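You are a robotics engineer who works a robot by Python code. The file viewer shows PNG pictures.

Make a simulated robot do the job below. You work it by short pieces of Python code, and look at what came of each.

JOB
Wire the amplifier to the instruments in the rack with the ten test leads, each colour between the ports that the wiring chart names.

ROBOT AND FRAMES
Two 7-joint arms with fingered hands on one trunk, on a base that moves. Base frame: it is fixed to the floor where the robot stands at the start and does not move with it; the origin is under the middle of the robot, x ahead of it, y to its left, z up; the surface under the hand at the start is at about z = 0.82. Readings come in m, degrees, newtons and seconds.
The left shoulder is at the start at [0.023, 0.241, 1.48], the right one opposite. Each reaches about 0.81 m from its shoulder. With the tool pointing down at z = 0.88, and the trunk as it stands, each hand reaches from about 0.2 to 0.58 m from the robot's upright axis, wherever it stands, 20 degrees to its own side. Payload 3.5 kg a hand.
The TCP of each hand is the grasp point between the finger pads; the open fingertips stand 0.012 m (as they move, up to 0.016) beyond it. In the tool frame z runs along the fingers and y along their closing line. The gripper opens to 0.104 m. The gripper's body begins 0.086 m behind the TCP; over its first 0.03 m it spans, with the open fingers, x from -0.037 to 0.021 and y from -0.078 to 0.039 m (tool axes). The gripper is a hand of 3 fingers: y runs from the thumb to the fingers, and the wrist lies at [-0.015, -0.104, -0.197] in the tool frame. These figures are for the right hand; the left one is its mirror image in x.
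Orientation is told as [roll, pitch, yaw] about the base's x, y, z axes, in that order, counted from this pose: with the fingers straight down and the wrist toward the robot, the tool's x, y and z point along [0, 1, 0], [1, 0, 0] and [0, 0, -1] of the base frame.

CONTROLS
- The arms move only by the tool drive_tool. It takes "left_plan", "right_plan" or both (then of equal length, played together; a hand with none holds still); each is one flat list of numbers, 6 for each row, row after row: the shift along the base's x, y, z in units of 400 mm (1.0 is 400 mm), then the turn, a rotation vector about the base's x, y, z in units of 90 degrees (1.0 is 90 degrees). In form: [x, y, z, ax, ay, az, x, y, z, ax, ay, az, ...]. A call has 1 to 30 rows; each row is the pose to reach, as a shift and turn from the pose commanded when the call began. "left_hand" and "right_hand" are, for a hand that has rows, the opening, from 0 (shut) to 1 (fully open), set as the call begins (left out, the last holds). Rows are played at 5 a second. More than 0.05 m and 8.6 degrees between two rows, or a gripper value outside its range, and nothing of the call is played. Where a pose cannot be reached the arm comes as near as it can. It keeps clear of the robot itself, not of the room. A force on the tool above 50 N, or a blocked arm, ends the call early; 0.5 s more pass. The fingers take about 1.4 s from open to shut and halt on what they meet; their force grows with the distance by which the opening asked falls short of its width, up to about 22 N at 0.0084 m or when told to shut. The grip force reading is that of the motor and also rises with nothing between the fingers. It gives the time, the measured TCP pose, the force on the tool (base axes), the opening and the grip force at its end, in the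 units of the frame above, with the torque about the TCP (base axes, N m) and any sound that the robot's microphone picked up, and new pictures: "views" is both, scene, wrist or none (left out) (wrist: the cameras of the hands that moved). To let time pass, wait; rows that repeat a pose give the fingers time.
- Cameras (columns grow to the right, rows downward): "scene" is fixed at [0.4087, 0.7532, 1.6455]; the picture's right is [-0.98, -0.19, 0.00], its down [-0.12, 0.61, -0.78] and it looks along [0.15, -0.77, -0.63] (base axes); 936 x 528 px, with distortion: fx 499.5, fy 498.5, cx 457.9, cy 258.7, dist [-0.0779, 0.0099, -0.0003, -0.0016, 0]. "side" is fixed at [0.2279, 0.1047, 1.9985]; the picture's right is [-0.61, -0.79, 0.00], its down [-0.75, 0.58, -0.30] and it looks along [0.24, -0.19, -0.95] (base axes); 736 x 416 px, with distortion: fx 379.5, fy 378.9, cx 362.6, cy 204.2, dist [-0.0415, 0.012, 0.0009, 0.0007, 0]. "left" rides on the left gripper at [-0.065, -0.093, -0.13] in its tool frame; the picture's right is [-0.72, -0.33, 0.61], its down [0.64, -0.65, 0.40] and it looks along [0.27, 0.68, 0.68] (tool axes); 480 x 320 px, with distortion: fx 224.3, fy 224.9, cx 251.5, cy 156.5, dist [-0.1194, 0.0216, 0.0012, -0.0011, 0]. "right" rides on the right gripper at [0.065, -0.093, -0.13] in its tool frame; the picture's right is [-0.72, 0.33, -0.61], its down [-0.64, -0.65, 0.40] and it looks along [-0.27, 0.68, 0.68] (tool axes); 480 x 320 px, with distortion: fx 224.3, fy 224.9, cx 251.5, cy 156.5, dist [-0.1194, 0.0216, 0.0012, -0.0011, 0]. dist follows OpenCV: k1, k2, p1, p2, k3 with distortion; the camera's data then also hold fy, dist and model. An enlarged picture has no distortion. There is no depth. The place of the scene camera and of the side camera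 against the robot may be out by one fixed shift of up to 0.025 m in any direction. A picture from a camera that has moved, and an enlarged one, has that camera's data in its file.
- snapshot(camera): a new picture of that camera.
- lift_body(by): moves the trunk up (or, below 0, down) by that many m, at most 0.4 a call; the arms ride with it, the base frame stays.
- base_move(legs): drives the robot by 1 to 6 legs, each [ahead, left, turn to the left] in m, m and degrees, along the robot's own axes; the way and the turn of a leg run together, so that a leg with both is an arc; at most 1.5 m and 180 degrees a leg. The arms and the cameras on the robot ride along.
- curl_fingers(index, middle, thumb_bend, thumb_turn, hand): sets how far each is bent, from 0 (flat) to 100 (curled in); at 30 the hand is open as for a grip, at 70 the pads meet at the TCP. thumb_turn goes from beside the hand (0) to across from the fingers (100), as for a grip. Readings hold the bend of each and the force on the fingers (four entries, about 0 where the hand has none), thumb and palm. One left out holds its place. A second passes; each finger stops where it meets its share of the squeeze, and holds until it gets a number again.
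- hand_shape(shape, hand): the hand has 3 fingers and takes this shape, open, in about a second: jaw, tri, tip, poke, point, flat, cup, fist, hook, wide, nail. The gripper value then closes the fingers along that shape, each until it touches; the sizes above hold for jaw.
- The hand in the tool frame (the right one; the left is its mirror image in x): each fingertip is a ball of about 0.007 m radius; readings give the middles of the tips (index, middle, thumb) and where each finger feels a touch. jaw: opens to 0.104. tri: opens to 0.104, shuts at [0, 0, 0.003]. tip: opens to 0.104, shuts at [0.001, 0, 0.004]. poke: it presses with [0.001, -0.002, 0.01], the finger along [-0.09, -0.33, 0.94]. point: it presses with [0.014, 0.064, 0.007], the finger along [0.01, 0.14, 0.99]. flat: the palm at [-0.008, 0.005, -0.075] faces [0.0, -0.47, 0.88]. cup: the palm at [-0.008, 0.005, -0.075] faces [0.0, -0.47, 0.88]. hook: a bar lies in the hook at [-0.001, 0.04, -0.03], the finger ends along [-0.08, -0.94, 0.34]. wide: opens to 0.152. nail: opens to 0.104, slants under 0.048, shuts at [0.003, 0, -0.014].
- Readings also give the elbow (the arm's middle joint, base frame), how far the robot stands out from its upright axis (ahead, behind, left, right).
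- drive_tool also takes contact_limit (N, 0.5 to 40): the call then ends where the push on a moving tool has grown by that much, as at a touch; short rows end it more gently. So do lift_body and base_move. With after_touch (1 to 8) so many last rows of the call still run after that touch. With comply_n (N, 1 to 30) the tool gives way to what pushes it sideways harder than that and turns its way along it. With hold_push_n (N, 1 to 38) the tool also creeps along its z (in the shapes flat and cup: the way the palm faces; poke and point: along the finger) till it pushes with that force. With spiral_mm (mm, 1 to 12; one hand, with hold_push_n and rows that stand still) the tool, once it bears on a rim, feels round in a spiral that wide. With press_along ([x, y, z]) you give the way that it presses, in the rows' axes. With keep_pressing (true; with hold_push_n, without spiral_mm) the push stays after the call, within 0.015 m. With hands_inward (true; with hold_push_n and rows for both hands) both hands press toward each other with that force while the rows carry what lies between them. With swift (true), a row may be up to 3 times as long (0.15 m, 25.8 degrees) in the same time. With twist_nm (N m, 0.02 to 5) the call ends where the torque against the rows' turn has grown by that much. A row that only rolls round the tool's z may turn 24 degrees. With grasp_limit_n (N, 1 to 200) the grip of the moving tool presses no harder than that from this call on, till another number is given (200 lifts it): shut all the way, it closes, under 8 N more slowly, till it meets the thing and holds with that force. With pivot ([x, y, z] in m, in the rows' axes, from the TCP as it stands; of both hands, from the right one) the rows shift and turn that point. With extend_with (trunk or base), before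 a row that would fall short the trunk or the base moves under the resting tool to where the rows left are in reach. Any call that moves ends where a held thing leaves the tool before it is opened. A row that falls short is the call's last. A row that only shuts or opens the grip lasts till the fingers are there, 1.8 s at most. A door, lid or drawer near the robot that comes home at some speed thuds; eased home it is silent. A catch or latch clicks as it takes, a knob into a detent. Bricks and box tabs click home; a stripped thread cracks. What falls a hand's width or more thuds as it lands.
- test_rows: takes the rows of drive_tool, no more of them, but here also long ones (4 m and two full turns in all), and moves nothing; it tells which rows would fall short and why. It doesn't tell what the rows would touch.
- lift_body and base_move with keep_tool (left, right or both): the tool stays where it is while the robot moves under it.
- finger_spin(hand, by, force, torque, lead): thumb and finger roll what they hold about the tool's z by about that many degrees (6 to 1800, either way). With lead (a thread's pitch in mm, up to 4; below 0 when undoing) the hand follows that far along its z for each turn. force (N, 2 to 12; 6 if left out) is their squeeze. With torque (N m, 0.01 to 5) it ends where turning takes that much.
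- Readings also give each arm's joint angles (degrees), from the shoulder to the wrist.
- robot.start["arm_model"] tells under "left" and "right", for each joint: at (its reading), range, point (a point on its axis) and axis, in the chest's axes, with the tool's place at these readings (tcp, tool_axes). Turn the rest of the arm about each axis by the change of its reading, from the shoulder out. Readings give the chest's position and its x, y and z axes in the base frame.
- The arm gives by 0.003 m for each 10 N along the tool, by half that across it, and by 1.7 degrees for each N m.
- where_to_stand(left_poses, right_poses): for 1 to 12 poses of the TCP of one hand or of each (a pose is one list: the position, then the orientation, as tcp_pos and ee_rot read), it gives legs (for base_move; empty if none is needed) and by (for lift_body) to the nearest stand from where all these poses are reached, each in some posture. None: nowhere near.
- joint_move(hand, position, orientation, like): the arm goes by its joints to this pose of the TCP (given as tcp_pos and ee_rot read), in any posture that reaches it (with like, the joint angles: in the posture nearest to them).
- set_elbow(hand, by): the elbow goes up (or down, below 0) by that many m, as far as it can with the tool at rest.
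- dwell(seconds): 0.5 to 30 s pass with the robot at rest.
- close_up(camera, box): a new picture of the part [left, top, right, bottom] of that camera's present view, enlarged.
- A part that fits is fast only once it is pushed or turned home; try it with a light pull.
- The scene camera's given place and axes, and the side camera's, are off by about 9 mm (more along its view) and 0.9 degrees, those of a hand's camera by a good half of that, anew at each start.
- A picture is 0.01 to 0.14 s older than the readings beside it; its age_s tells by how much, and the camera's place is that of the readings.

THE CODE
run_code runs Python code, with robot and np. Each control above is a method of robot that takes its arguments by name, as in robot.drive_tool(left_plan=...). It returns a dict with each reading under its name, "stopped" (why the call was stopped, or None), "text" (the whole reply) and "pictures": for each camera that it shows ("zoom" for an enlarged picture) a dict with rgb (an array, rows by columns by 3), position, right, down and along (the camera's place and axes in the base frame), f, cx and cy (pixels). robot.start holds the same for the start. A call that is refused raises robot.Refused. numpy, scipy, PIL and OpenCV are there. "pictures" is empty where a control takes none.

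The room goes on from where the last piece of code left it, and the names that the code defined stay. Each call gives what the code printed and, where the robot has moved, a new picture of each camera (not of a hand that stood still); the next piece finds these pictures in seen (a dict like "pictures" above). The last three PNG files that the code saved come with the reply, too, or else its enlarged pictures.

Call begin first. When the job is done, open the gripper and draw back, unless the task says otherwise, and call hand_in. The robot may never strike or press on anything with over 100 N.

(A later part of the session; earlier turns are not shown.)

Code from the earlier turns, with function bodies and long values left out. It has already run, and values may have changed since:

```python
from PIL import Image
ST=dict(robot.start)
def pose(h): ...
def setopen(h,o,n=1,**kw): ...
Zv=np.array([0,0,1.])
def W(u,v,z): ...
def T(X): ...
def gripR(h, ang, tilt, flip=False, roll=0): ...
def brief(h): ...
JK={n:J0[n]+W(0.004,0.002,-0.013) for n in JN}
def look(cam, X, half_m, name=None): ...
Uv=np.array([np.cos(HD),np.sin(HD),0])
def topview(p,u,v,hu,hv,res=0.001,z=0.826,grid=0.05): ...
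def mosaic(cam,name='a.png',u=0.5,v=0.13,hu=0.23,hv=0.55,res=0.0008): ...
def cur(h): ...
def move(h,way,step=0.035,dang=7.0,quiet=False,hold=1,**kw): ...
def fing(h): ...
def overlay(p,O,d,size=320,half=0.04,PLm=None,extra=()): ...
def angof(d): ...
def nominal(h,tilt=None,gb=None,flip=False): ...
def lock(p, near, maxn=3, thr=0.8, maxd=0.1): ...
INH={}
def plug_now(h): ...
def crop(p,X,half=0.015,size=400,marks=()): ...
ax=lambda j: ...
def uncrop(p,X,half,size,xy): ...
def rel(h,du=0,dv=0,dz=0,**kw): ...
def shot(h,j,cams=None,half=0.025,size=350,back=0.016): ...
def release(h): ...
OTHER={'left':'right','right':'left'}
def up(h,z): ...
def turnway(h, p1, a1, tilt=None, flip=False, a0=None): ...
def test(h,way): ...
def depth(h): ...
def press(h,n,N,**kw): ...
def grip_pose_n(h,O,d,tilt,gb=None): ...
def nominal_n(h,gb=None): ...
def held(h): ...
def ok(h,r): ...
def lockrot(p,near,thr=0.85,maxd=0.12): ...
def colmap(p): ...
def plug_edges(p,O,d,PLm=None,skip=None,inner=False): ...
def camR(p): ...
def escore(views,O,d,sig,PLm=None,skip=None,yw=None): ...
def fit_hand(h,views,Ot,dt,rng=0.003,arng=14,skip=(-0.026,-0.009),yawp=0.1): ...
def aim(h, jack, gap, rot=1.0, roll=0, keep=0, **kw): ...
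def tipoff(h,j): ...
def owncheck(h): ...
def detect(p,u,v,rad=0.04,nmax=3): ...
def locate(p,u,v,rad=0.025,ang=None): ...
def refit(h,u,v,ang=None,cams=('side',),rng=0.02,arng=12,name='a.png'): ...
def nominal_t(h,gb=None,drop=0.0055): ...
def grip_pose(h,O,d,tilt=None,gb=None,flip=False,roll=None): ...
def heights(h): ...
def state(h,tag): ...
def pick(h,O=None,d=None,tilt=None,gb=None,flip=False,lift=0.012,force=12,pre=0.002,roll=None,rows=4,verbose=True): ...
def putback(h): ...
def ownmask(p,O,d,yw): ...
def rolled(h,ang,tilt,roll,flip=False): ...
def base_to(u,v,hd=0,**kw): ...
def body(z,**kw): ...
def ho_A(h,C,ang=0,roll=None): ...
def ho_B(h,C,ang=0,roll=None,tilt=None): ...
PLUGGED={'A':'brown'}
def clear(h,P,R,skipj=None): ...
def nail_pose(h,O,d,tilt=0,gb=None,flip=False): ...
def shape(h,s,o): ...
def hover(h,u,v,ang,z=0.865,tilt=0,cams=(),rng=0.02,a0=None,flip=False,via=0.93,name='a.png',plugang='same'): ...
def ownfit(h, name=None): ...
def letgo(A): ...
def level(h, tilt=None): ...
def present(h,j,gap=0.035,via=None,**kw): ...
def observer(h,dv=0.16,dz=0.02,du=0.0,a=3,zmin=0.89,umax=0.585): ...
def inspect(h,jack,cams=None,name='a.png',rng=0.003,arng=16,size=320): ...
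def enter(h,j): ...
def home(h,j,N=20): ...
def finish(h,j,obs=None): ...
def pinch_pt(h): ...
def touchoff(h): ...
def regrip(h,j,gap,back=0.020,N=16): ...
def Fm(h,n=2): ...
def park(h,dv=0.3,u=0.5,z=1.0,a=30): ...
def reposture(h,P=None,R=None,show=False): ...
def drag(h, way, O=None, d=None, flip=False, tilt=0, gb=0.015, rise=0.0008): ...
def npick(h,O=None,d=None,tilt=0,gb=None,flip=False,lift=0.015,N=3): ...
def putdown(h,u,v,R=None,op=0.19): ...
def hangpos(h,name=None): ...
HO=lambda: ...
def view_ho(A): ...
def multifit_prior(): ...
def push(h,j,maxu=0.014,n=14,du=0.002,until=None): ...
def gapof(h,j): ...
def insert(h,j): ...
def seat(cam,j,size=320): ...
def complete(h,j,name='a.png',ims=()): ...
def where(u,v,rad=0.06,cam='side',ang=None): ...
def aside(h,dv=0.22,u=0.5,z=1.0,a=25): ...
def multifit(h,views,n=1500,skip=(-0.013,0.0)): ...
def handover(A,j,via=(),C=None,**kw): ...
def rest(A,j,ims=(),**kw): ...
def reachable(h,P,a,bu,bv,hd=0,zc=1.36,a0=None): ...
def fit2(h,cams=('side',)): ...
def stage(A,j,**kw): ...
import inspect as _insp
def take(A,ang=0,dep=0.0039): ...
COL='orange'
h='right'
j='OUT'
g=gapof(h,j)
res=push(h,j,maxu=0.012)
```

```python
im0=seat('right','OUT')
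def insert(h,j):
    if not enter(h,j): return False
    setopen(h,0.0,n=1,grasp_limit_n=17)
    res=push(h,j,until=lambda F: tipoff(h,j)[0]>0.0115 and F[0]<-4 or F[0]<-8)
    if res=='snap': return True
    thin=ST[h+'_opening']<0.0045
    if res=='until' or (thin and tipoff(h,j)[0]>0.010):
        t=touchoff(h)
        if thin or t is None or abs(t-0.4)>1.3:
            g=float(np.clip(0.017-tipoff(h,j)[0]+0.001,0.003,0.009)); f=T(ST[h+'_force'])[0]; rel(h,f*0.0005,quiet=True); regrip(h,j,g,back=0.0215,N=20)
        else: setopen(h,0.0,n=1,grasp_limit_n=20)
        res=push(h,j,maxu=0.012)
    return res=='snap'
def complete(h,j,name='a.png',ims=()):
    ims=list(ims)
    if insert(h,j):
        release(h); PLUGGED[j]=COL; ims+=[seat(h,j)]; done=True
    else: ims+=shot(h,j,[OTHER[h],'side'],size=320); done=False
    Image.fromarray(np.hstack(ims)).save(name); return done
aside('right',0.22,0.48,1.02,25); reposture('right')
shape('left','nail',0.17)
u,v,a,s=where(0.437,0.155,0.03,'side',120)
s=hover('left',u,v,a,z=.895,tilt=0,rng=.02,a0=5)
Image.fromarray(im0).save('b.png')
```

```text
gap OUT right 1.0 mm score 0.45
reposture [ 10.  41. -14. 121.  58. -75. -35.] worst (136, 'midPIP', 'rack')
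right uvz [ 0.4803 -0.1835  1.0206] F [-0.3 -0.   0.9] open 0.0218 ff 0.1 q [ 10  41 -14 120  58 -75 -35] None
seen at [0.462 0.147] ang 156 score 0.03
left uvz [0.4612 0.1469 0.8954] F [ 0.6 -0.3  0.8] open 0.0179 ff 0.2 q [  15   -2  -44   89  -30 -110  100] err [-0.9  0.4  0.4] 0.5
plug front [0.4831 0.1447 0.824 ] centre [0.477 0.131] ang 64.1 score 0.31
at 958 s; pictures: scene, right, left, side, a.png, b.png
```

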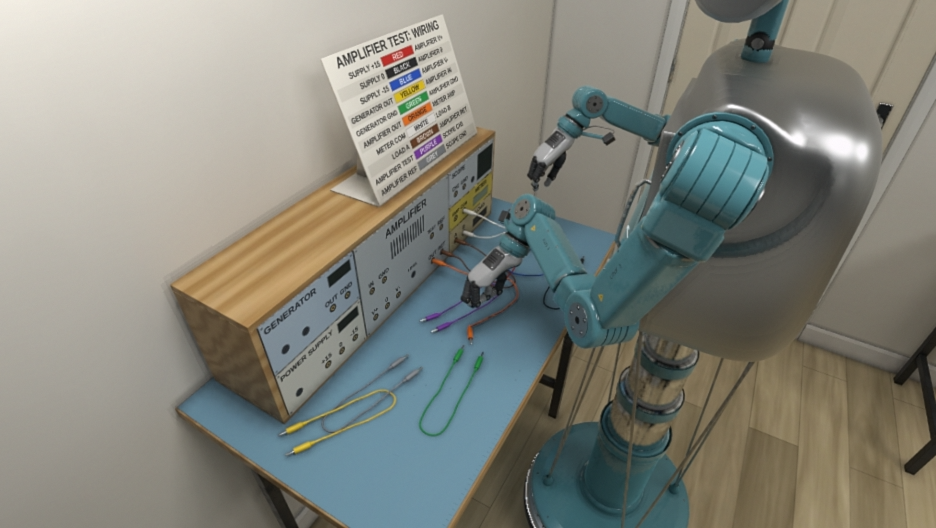

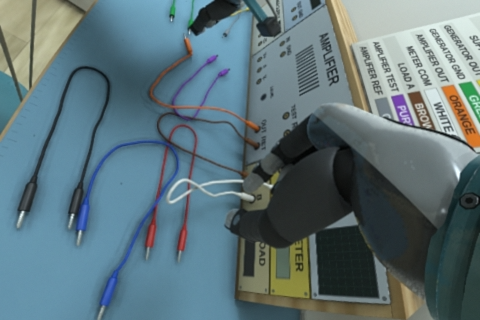

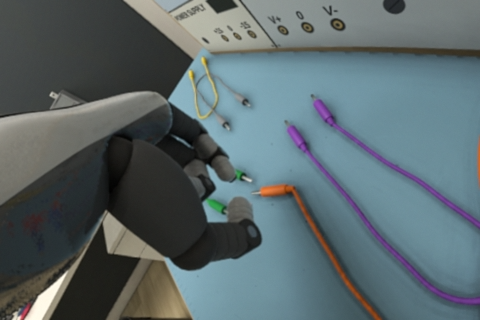

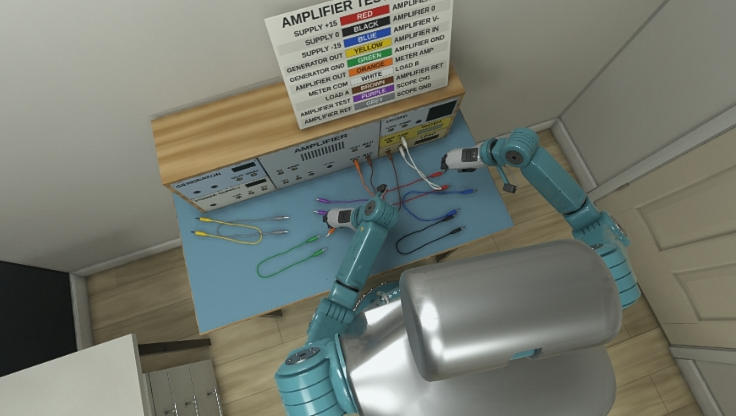

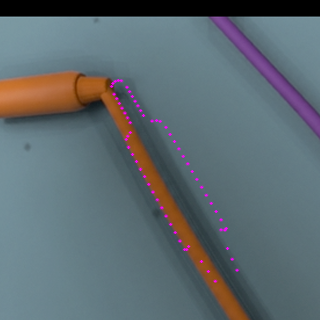

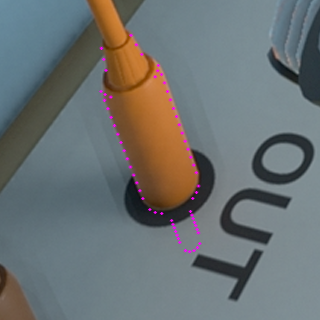

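```python
u,v,a,s=where(0.46,0.175,0.04,'left',140)
s=hover('left',u,v,a,z=.885,tilt=0,rng=.012)
```

```text
seen at [0.476 0.181] ang 122 score 0.60
left uvz [0.4748 0.181  0.8829] F [0.2 0.5 0.4] open 0.0179 ff 0.1 q [ 11  15 -46 102 -20 -89  76] err [-1.   0.2 -2.1] 0.4
plug front [0.4678 0.1923 0.824 ] centre [0.476 0.18 ] ang 123.6 score 0.58
at 961 s; pictures: scene, left, side, a.png
```

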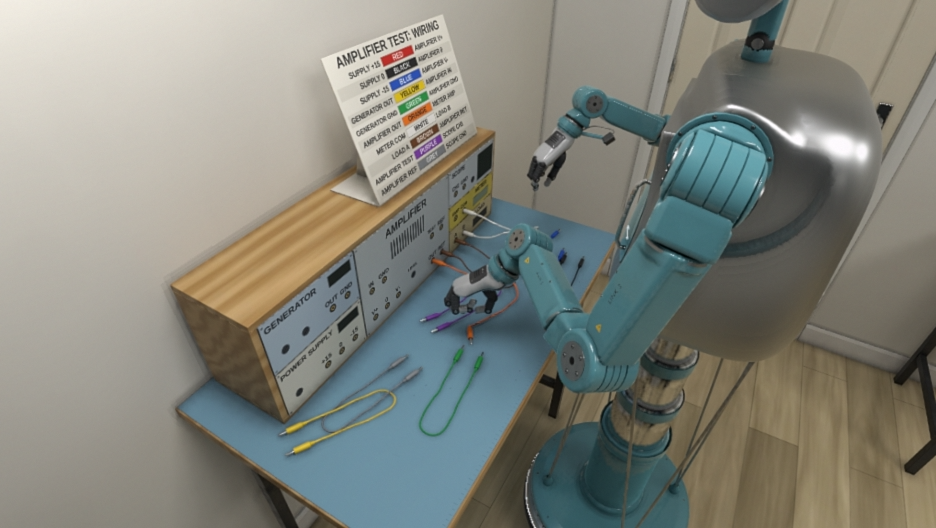

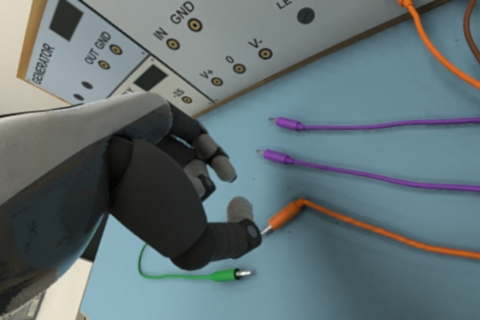

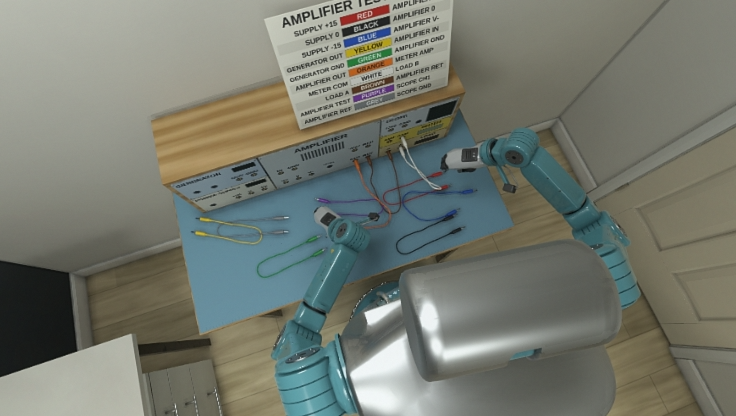

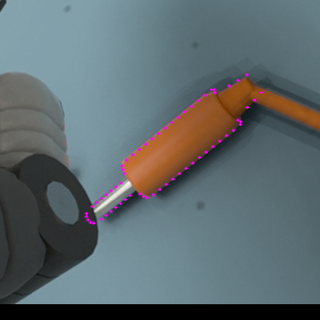

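```python
if npick('left'):
    ownfit('left','a.png')
    ok('left',move('left',[(W(0.48,0.17,0.90),None),(W(0.49,0.13,0.94),gripR('left',60,0)),(W(0.50,0.10,0.95),gripR('left',0,0))],step=0.018,dang=5))
    base_to(0.082,-0.03,0)
    print(brief('left'),held('left'))
```

```text
picked z 0.8271 Fz 0.4 tips above table [20.8 23.5] depth 0.0 open 0.004 ff 22.2 20.8 18.3 touch [-0.0033, 0.0037, -0.0107] [-0.002, -0.0053, -0.0131]
own fit: pinch 6.5 mm behind front, height -1.0, pitch 10.3, score 0.38
left uvz [0.4984 0.0981 0.9486] F [-0.3 -0.  -0.5] open 0.0039 ff 22.0 q [ 47  29 -65  87  78 -60 -48] err [-1.6 -1.9 -1.4] 0.6
base [ 0.082 -0.029  0.735] None
left uvz [0.5004 0.0349 0.9486] F [-0.2 -0.2  0.4] open 0.0035 ff 21.8 q [ 47  29 -65  87  78 -60 -48] True
at 980 s; pictures: scene, right, left, side, a.png
```

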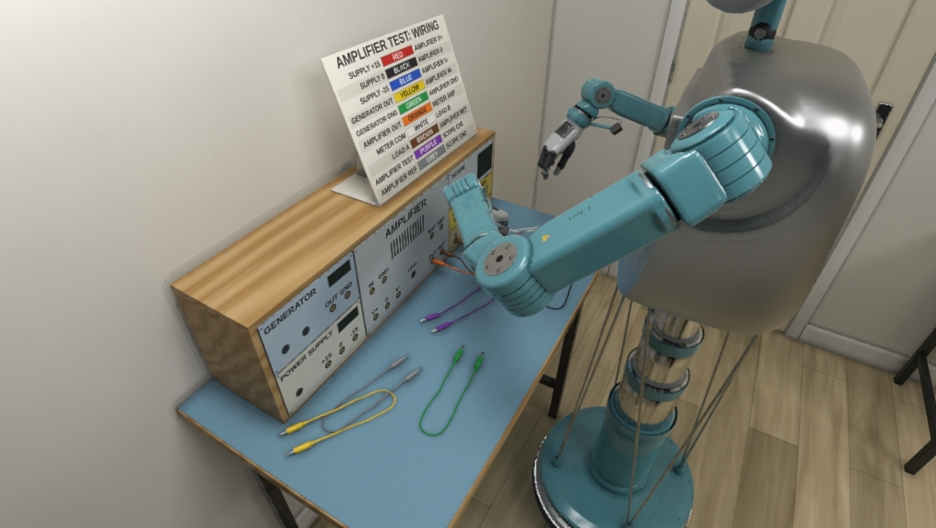

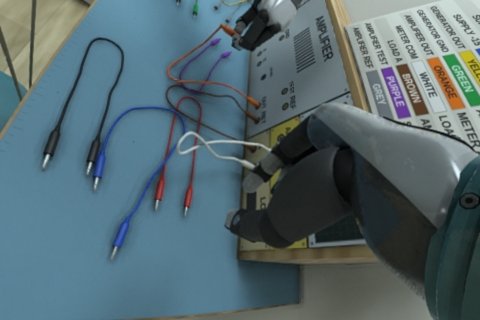

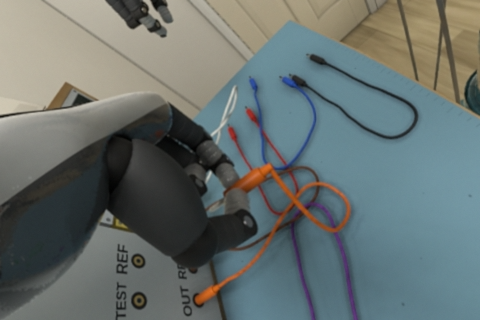

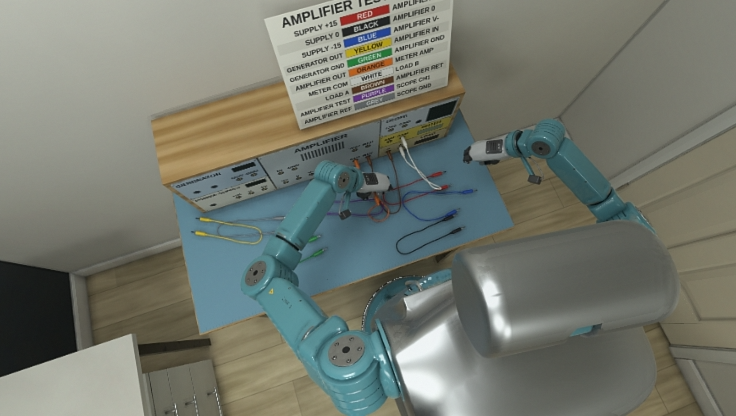

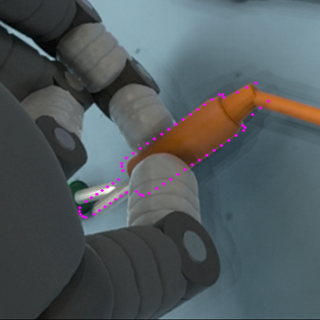

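```python
fing('left')
A='left'
ok(A,move(A,[ho_A(A,HO())],step=0.018,dang=5,hold=2,quiet=True))
ims,sc=view_ho(A); Image.fromarray(np.hstack(ims)).save('a.png'); fing('left')
```

```text
open 0.0035 ff 21.8 [21.9, 0.0, 0.1, 0.1, 18.7, 0.0] tips [[-0.0033, 0.0082, -0.0132], [0.0081, -0.0022, -0.0592], [-0.0046, -0.0111, -0.0145]] touch [[-0.0022, 0.0025, -0.011], None, [-0.0025, -0.006, -0.0136]]
held: pinch 6.5 behind front, height -5.3, side 0.9, pitch 7 yaw 4 [0.34, 0.54, 0.22]
  open 0.0038 ff 22.6 [23.2, 0.1, 0.0, 0.0, 18.5, 0.1] tips [[-0.0033, 0.0082, -0.0132], [0.0081, -0.0022, -0.0592], [-0.0028, -0.0114, -0.0158]] touch [[-0.0019, 0.0027, -0.0105], None, [-0.0043, -0.0058, -0.0128]]
at 984 s; pictures: scene, right, left, side, a.png
```

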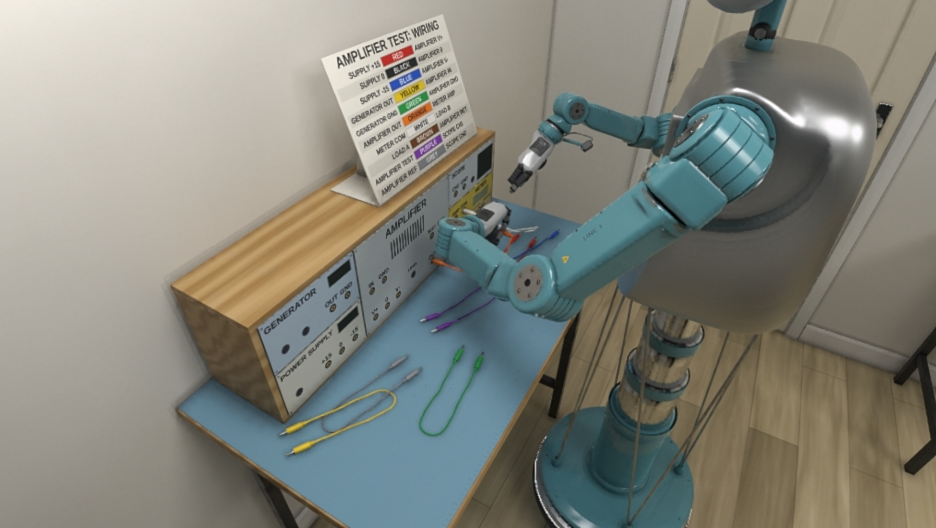

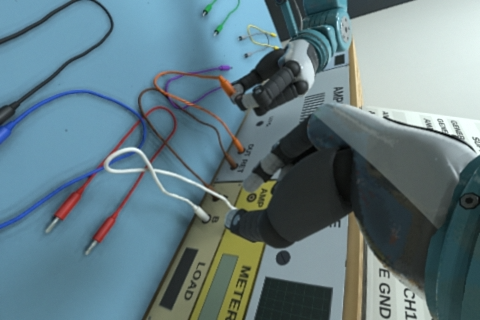

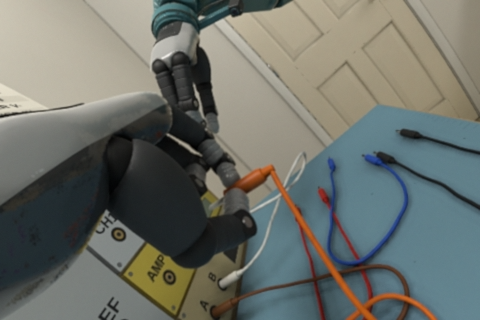

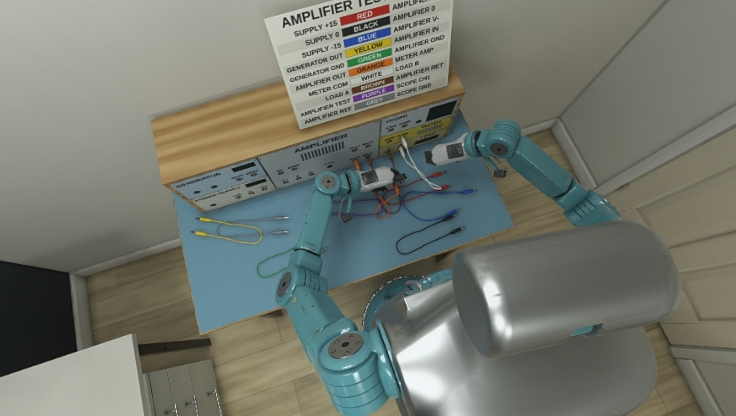

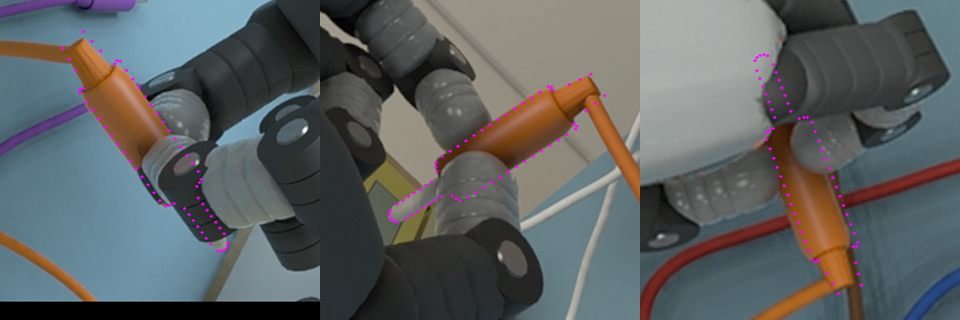

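```python
src=_insp.getsource(take).replace("g=min(0.0242,max(0.0215,gb+0.0165))","g=min(0.0235,max(0.0210,gb+0.0155))")
exec(src); TAKE_SRC=src
print(rest('left','AMP',ims))
print(brief('right'))
```

```text
B shut open 0.0032 ff 17.8 touch [0.0003, 0.0049, 0.004] [0.0004, -0.005, 0.0036] A holds True
Traceback (most recent call last):
  File "code104", line 3, in <module>
    print(rest('left','AMP',ims))
          ~~~~^^^^^^^^^^^^^^^^^^
  File "code80", line 8, in rest
    take(A); im2,sc=stage(A,j,**kw); ims=[i[30:290,30:290] for i in list(ims)+im2]; Image.fromarray(np.hstack(ims)).save('a.png')
    ~~~~^^^
SystemExit: poor take
at 991 s; pictures: scene, right, side
```

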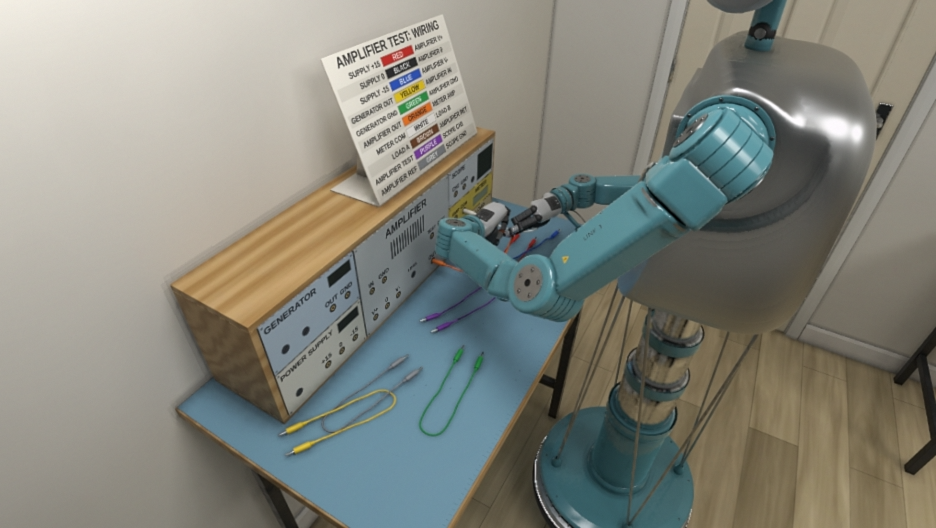

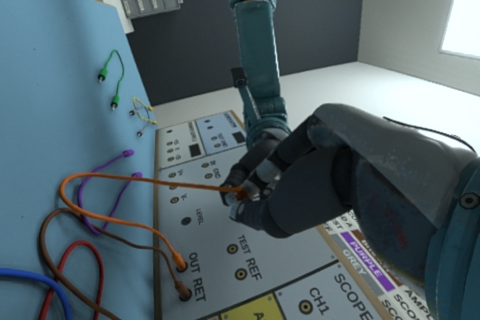

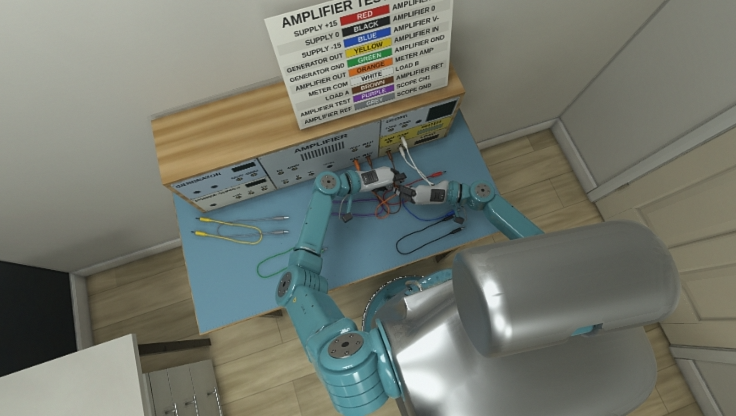

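```python
def span(h):
    t=ST.get(h+'_touch')
    return 0. if (not t or t[0] is None or t[2] is None) else t[0][1]-t[2][1]
TAKE_SRC=TAKE_SRC.replace("ST[B+'_opening']<0.0045 or tt[0] is None or tt[2] is None","span(B)<0.008"); exec(TAKE_SRC)
PUSH_SRC=_insp.getsource(push).replace("ST[h+'_opening']<0.004","span(h)<0.007").replace("'open',ST[h+'_opening']","'span',round(span(h),4)"); exec(PUSH_SRC)
INS_SRC=_insp.getsource(insert).replace("ST[h+'_opening']<0.0045","span(h)<0.008"); exec(INS_SRC)
Ow,dw=plug_now('left'); P,R=pose('right'); INH['right']=(R.T@(Ow-P),R.T@dw)
fing('right')
im2,sc=stage('left','AMP'); Image.fromarray(np.hstack(im2)).save('a.png'); fing('right')
if min(sc)>0.33: print(complete('right','AMP','b.png'))
```

```text
open 0.0032 ff 17.8 [16.7, 0.0, 0.1, 0.1, 15.0, 0.0] tips [[0.0006, 0.0089, 0.0045], [-0.0084, -0.003, -0.0557], [-0.0005, -0.0102, 0.0031]] touch [[0.0003, 0.0049, 0.004], None, [0.0004, -0.005, 0.0036]]
tilt 35 clear at home (8, 'thumbIP', 'COM')
fit [np.float64(0.35), np.float64(0.4)] dx [ 1.5 -0.4 -4.2 -2.3 -1.4  0. ] yaw/pitch [-4.7 -3.1] tip-port [-34.5  -4.2  -7.4]
  open 0.0021 ff 17.6 [16.1, 0.0, 0.0, 0.1, 16.0, 0.1] tips [[0.0009, 0.009, 0.0053], [-0.0075, -0.0035, -0.0588], [0.002, -0.0099, 0.0035]] touch [[0.0015, 0.0054, 0.0046], None, [0.0016, -0.0051, 0.0026]]
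before port [-3.9  0.2 -1. ]
entered [ 2.8  2.8 -0.1] F [-2.4 -0.1 -0.2]
False
at 1007 s; pictures: scene, right, left, side, a.png, b.png
```

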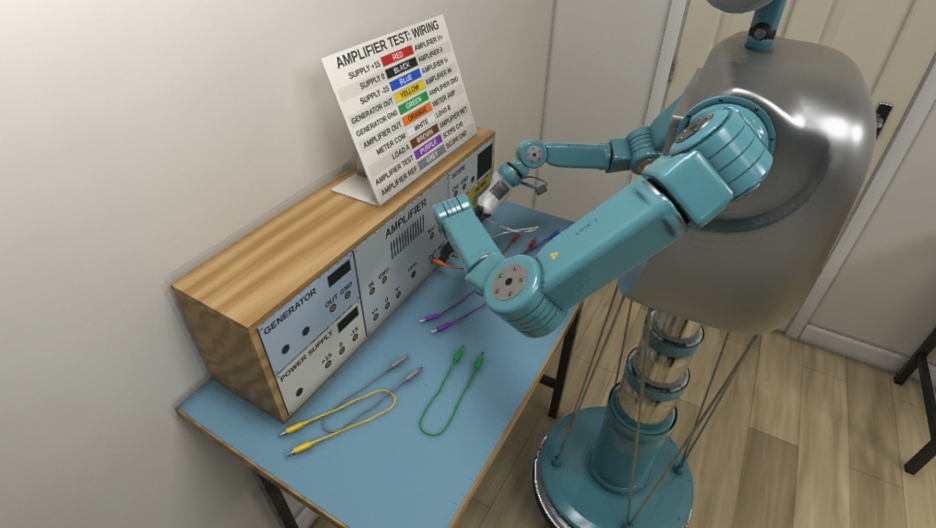

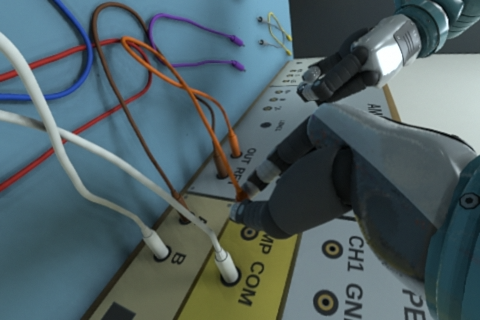

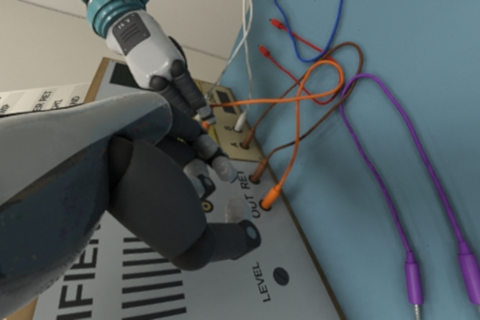

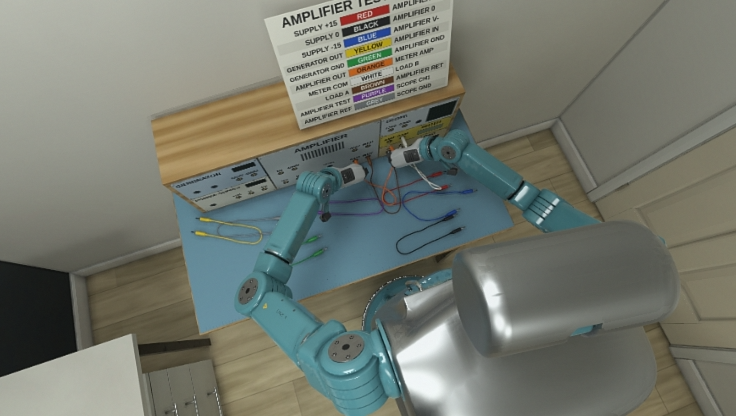

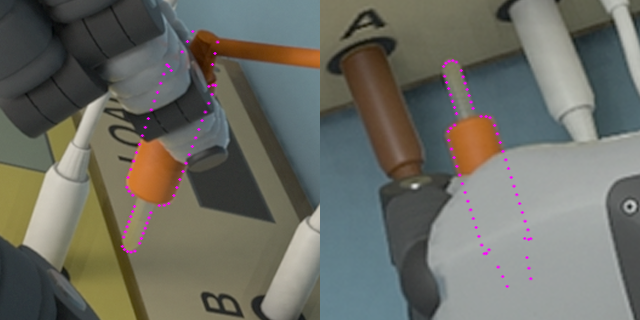

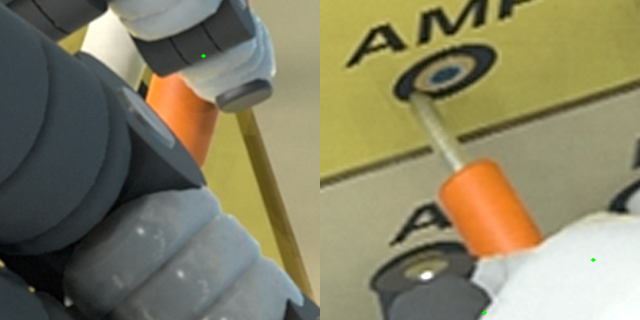

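```python
h='right'; j='AMP'
print(brief(h)); fing(h)
ok(h,rel(h,-0.028,step=0.008,hold=3))
ims,sc=inspect(h,j,arng=20,rng=0.004)
```

```text
right uvz [ 0.615  -0.0686  0.9313] F [ 0.3 -0.2 -0.4] open 0.0035 ff 16.5 q [ 29  14 -38  79  50 -47 -82]
  open 0.0035 ff 16.5 [16.8, 0.1, 0.0, 0.1, 16.8, 0.1] tips [[0.0008, 0.008, 0.004], [-0.0075, -0.0035, -0.0588], [-0.0008, -0.0108, 0.0033]] touch [[0.0004, 0.0034, 0.0041], None, [-0.0001, -0.0056, 0.0029]]
right uvz [ 0.5854 -0.0682  0.9311] F [-0.7 -0.5  0.7] open 0.0034 ff 16.6 q [ 24  16 -38  87  46 -48 -78] err [-1.1 -1.2 -0. ] 0.3
fit [np.float64(0.41), np.float64(0.45)] dx [-0.9  1.2  0.  -0.5 -1.8  0. ] yaw/pitch [-1.3 -3.2] tip-port [-31.2   0.8  -2.5]
at 1008 s; pictures: scene, right, side, a.png
```

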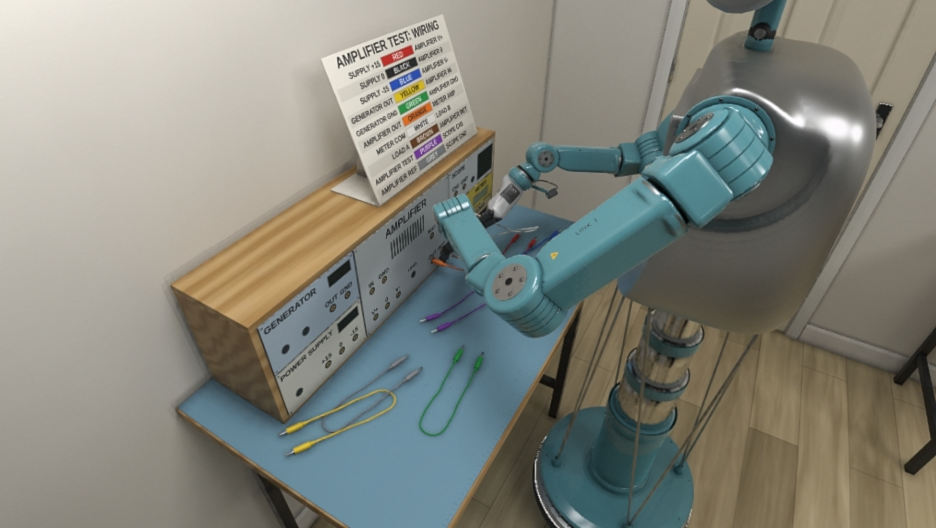

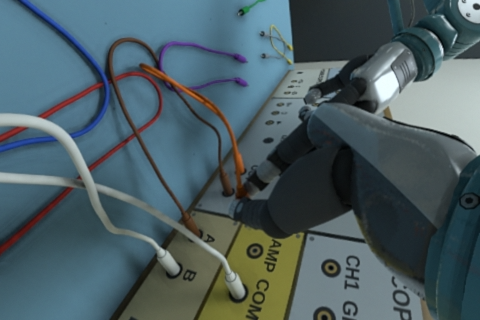

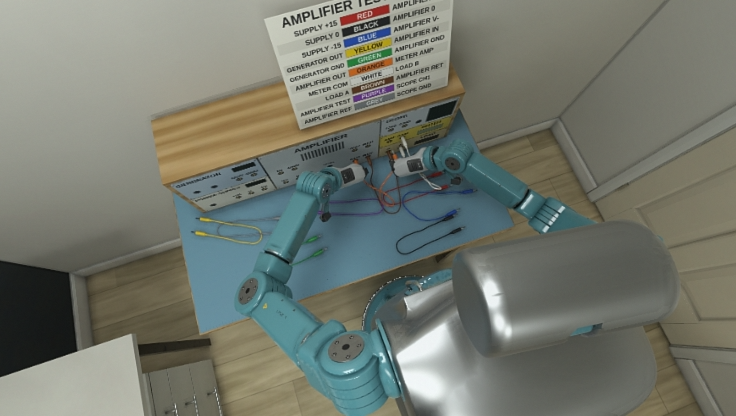

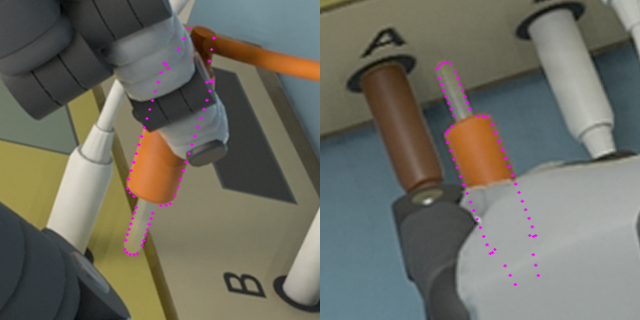

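```python
ok(h,aim(h,j,0.008,step=0.008,hold=2,quiet=True))
ok(h,aim(h,j,0.002,rot=0,step=0.003,hold=2,quiet=True,contact_limit=4))
print((tipoff(h,j)*1000).round(1), brief(h))
move('left',[(cur('left')[0]+Zv*0.0,gripR('left',14,25))],quiet=True); print(clear('left',*pose('left')))
Ow,dw=plug_now(h)
ims=[overlay(look(c,JK[j]-Uv*0.01,0.03),Ow,dw,450,0.025,extra=[JK[j]]) for c in('side','left','right')]
Image.fromarray(np.hstack(ims)).save('a.png')
```

```text
[-3.1 -0.5  0.4] right uvz [ 0.6131 -0.0706  0.9319] F [-0.3 -0.4 -0.6] open 0.0025 ff 16.9 q [ 28  16 -39  80  51 -44 -86]
(52, 'midPIP', 'rack')
at 1011 s; pictures: scene, right, left, side, a.png
```

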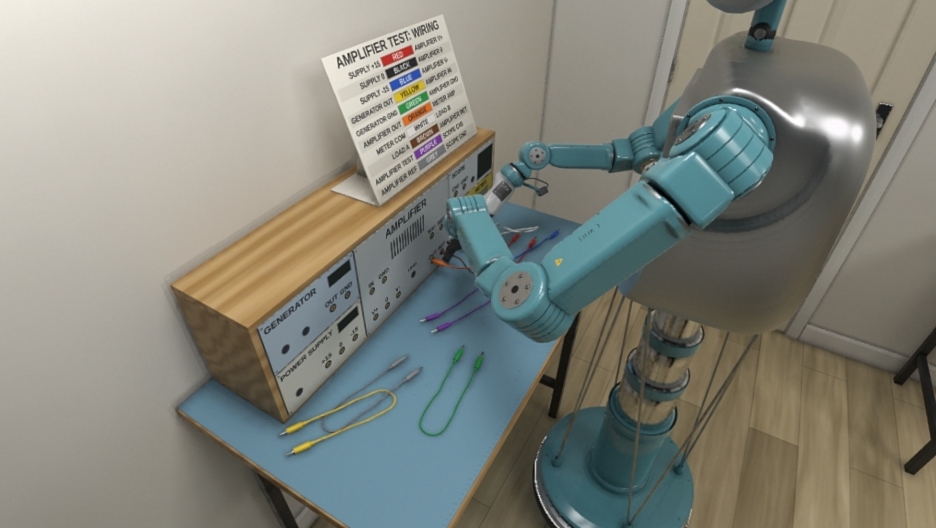

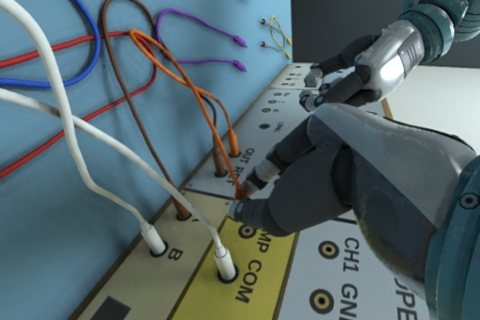

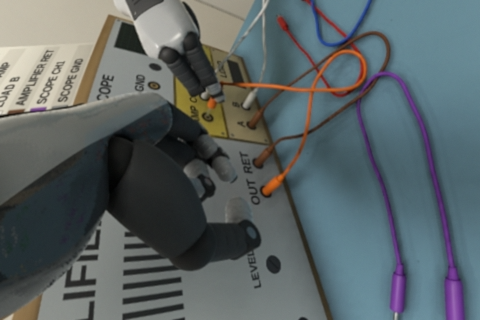

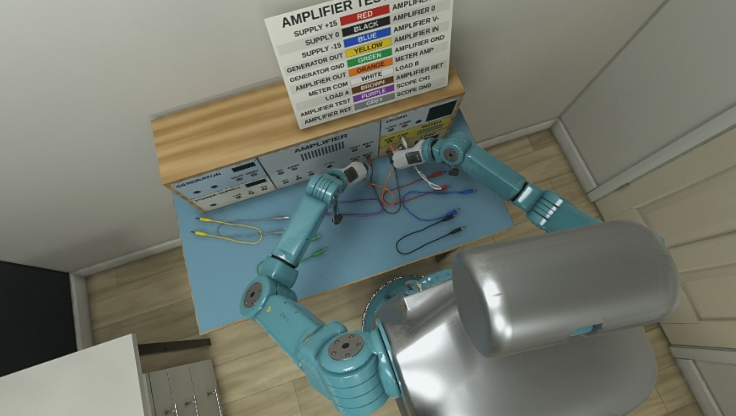

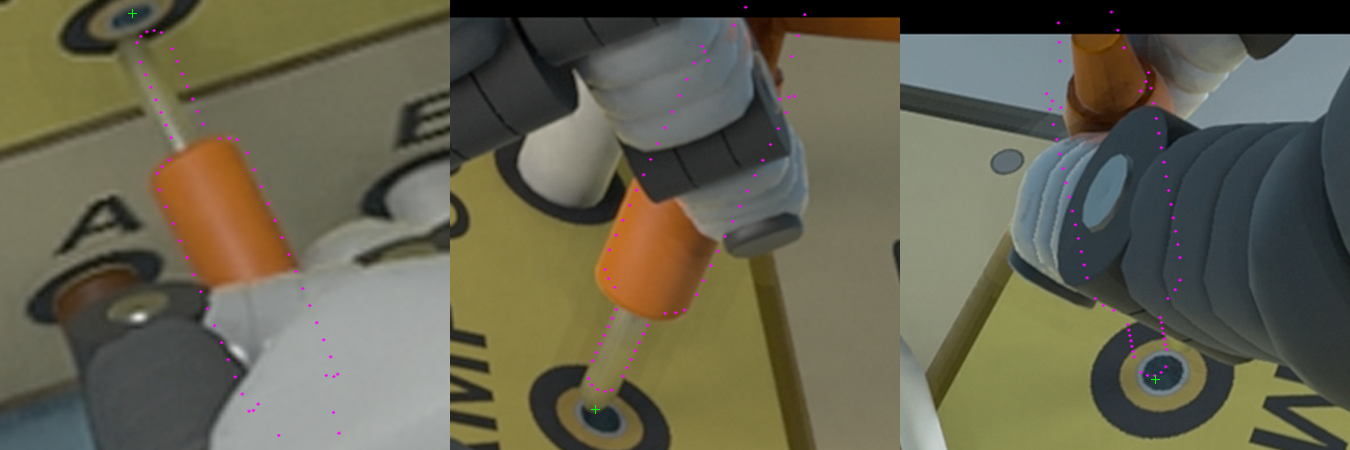

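```python
fing(h)
ims,sc=inspect(h,j,arng=12,rng=0.003)
ims2,sc=inspect(h,j,arng=6,rng=0.0015)
Image.fromarray(np.hstack(ims+ims2)).save('a.png')
```

```text
open 0.0025 ff 16.9 [16.6, 0.0, 0.0, 0.1, 16.5, 0.1] tips [[0.002, 0.008, 0.0039], [-0.0075, -0.0035, -0.0588], [0.0005, -0.0103, 0.0027]] touch [[0.0025, 0.005, 0.0044], None, [0.0008, -0.005, 0.0025]]
fit [np.float64(0.31), np.float64(0.3)] dx [ 0.2  0.1  1.8  1.  -0.4 -0.2] yaw/pitch [ 2.2 -1.1] tip-port [-2.8  0.8  1.6]
fit [np.float64(0.31), np.float64(0.3)] dx [-0.2 -0.2 -0.2  0.1  0.2 -0. ] yaw/pitch [ 2.5 -0.7] tip-port [-3.   0.8  1.7]
at 1011 s; pictures: a.png
```

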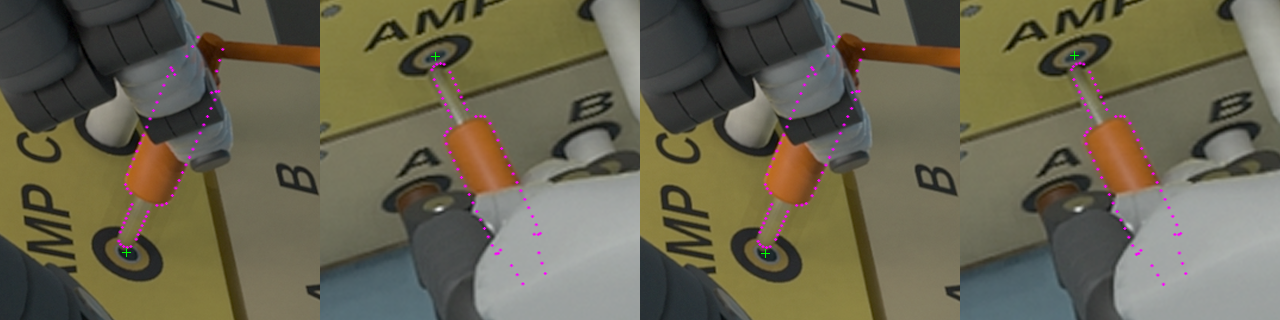

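```python
def enter(h,j,far=True):
    if far: ok(h,aim(h,j,0.008,step=0.008,hold=2,quiet=True))
    ok(h,aim(h,j,0.003,rot=0,step=0.003,hold=2,quiet=True,contact_limit=4))
    o=tipoff(h,j)
    if np.hypot(o[1],o[2])>0.0009: rel(h,0,-o[1]*0.7,-o[2]*0.7,quiet=True,hold=2)
    print('before port',(tipoff(h,j)*1000).round(1))
    r=rel(h,0.011,step=0.001,contact_limit=3,quiet=True); o=tipoff(h,j); print('entered',(o*1000).round(1),'F',T(ST[h+'_force']).round(1))
    if o[0]<0.0038:
        rel(h,-0.004,quiet=True,step=0.002); return False
    return True
INS_SRC=INS_SRC.replace("def insert(h,j):","def insert(h,j,far=True):").replace("enter(h,j)","enter(h,j,far)"); exec(INS_SRC)
def complete(h,j,name='a.png',ims=(),far=True):
    ims=list(ims)
    if insert(h,j,far):
        release(h); PLUGGED[j]=COL; ims+=[seat(h,j)]; done=True
    else: ims+=shot(h,j,[OTHER[h],'side'],size=320); done=False
    Image.fromarray(np.hstack(ims)).save(name); return done
print(complete(h,j,far=False))
```

```text
before port [-1.   0.1  0.4]
entered [6.3 0.1 0.8] F [-0.5  0.   0.1]
  push (u/F/Fz) -30/5/0 -28/4/0 -26/6/-0 until span 0.0094 touch -0.2
heard snap
  push (u/F/Fz) -25/8/-0 -24/10/-0 -22/10/-0 -20/10/-0 snap span 0.011 touch -0.3
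gap AMP right -0.8 mm score 0.42
True
at 1028 s; pictures: scene, right, side, a.png
```

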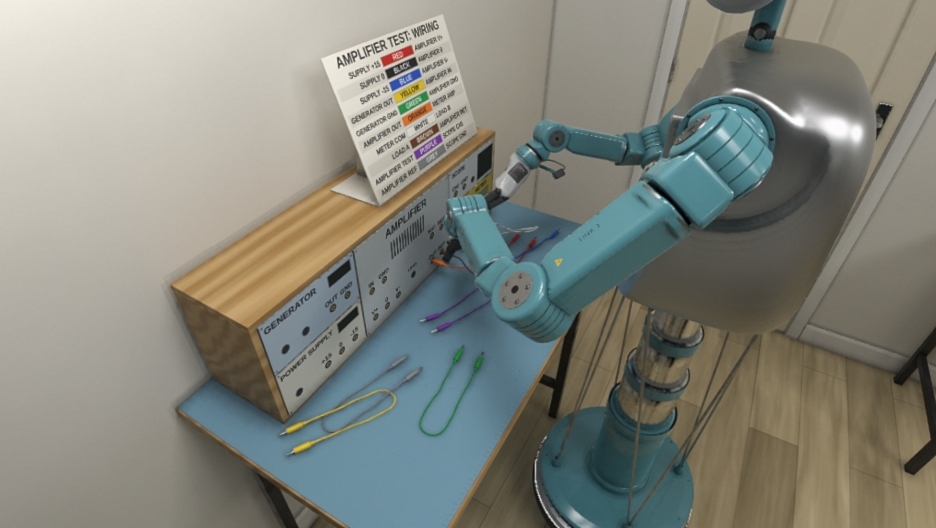

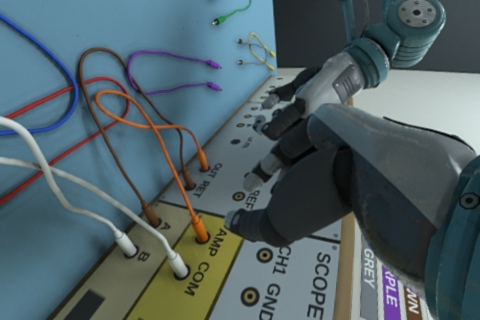

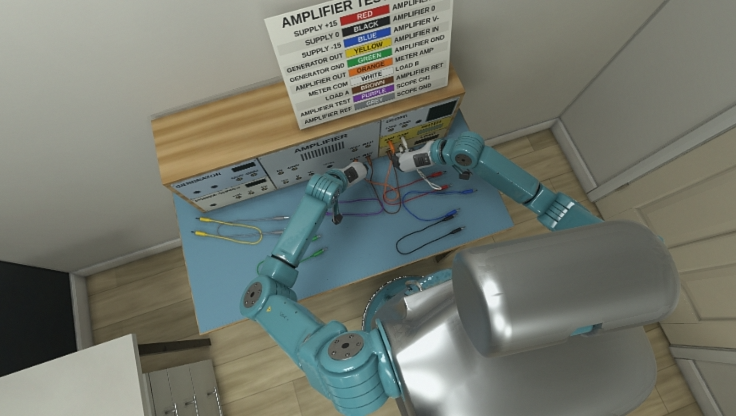

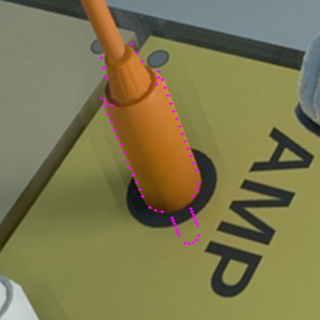

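```python
aside('right',0.24,0.48,1.02,25); reposture('right')
aside('left',0.30,0.47,1.0,40)
im=mosaic('side',v=.12,hv=.52,u=.49,hu=.21)
p=look('side',W(0.5,0.0,0.826),0.07); Image.fromarray(topview(p,0.51,0.0,0.09,0.12,0.0003)).save('b.png')
p=look('right',W(0.5,0.01,0.826),0.07,'c.png')
```

```text
reposture [  8.  44. -11. 120.  61. -74. -38.] worst (139, 'midPIP', 'rack')
right uvz [ 0.4789 -0.2699  1.0201] F [0.2 0.2 0.7] open 0.0198 ff 0.0 q [  8  43 -11 120  61 -74 -38] None
at 1034 s; pictures: scene, right, left, side, a.png, b.png, c.png
```

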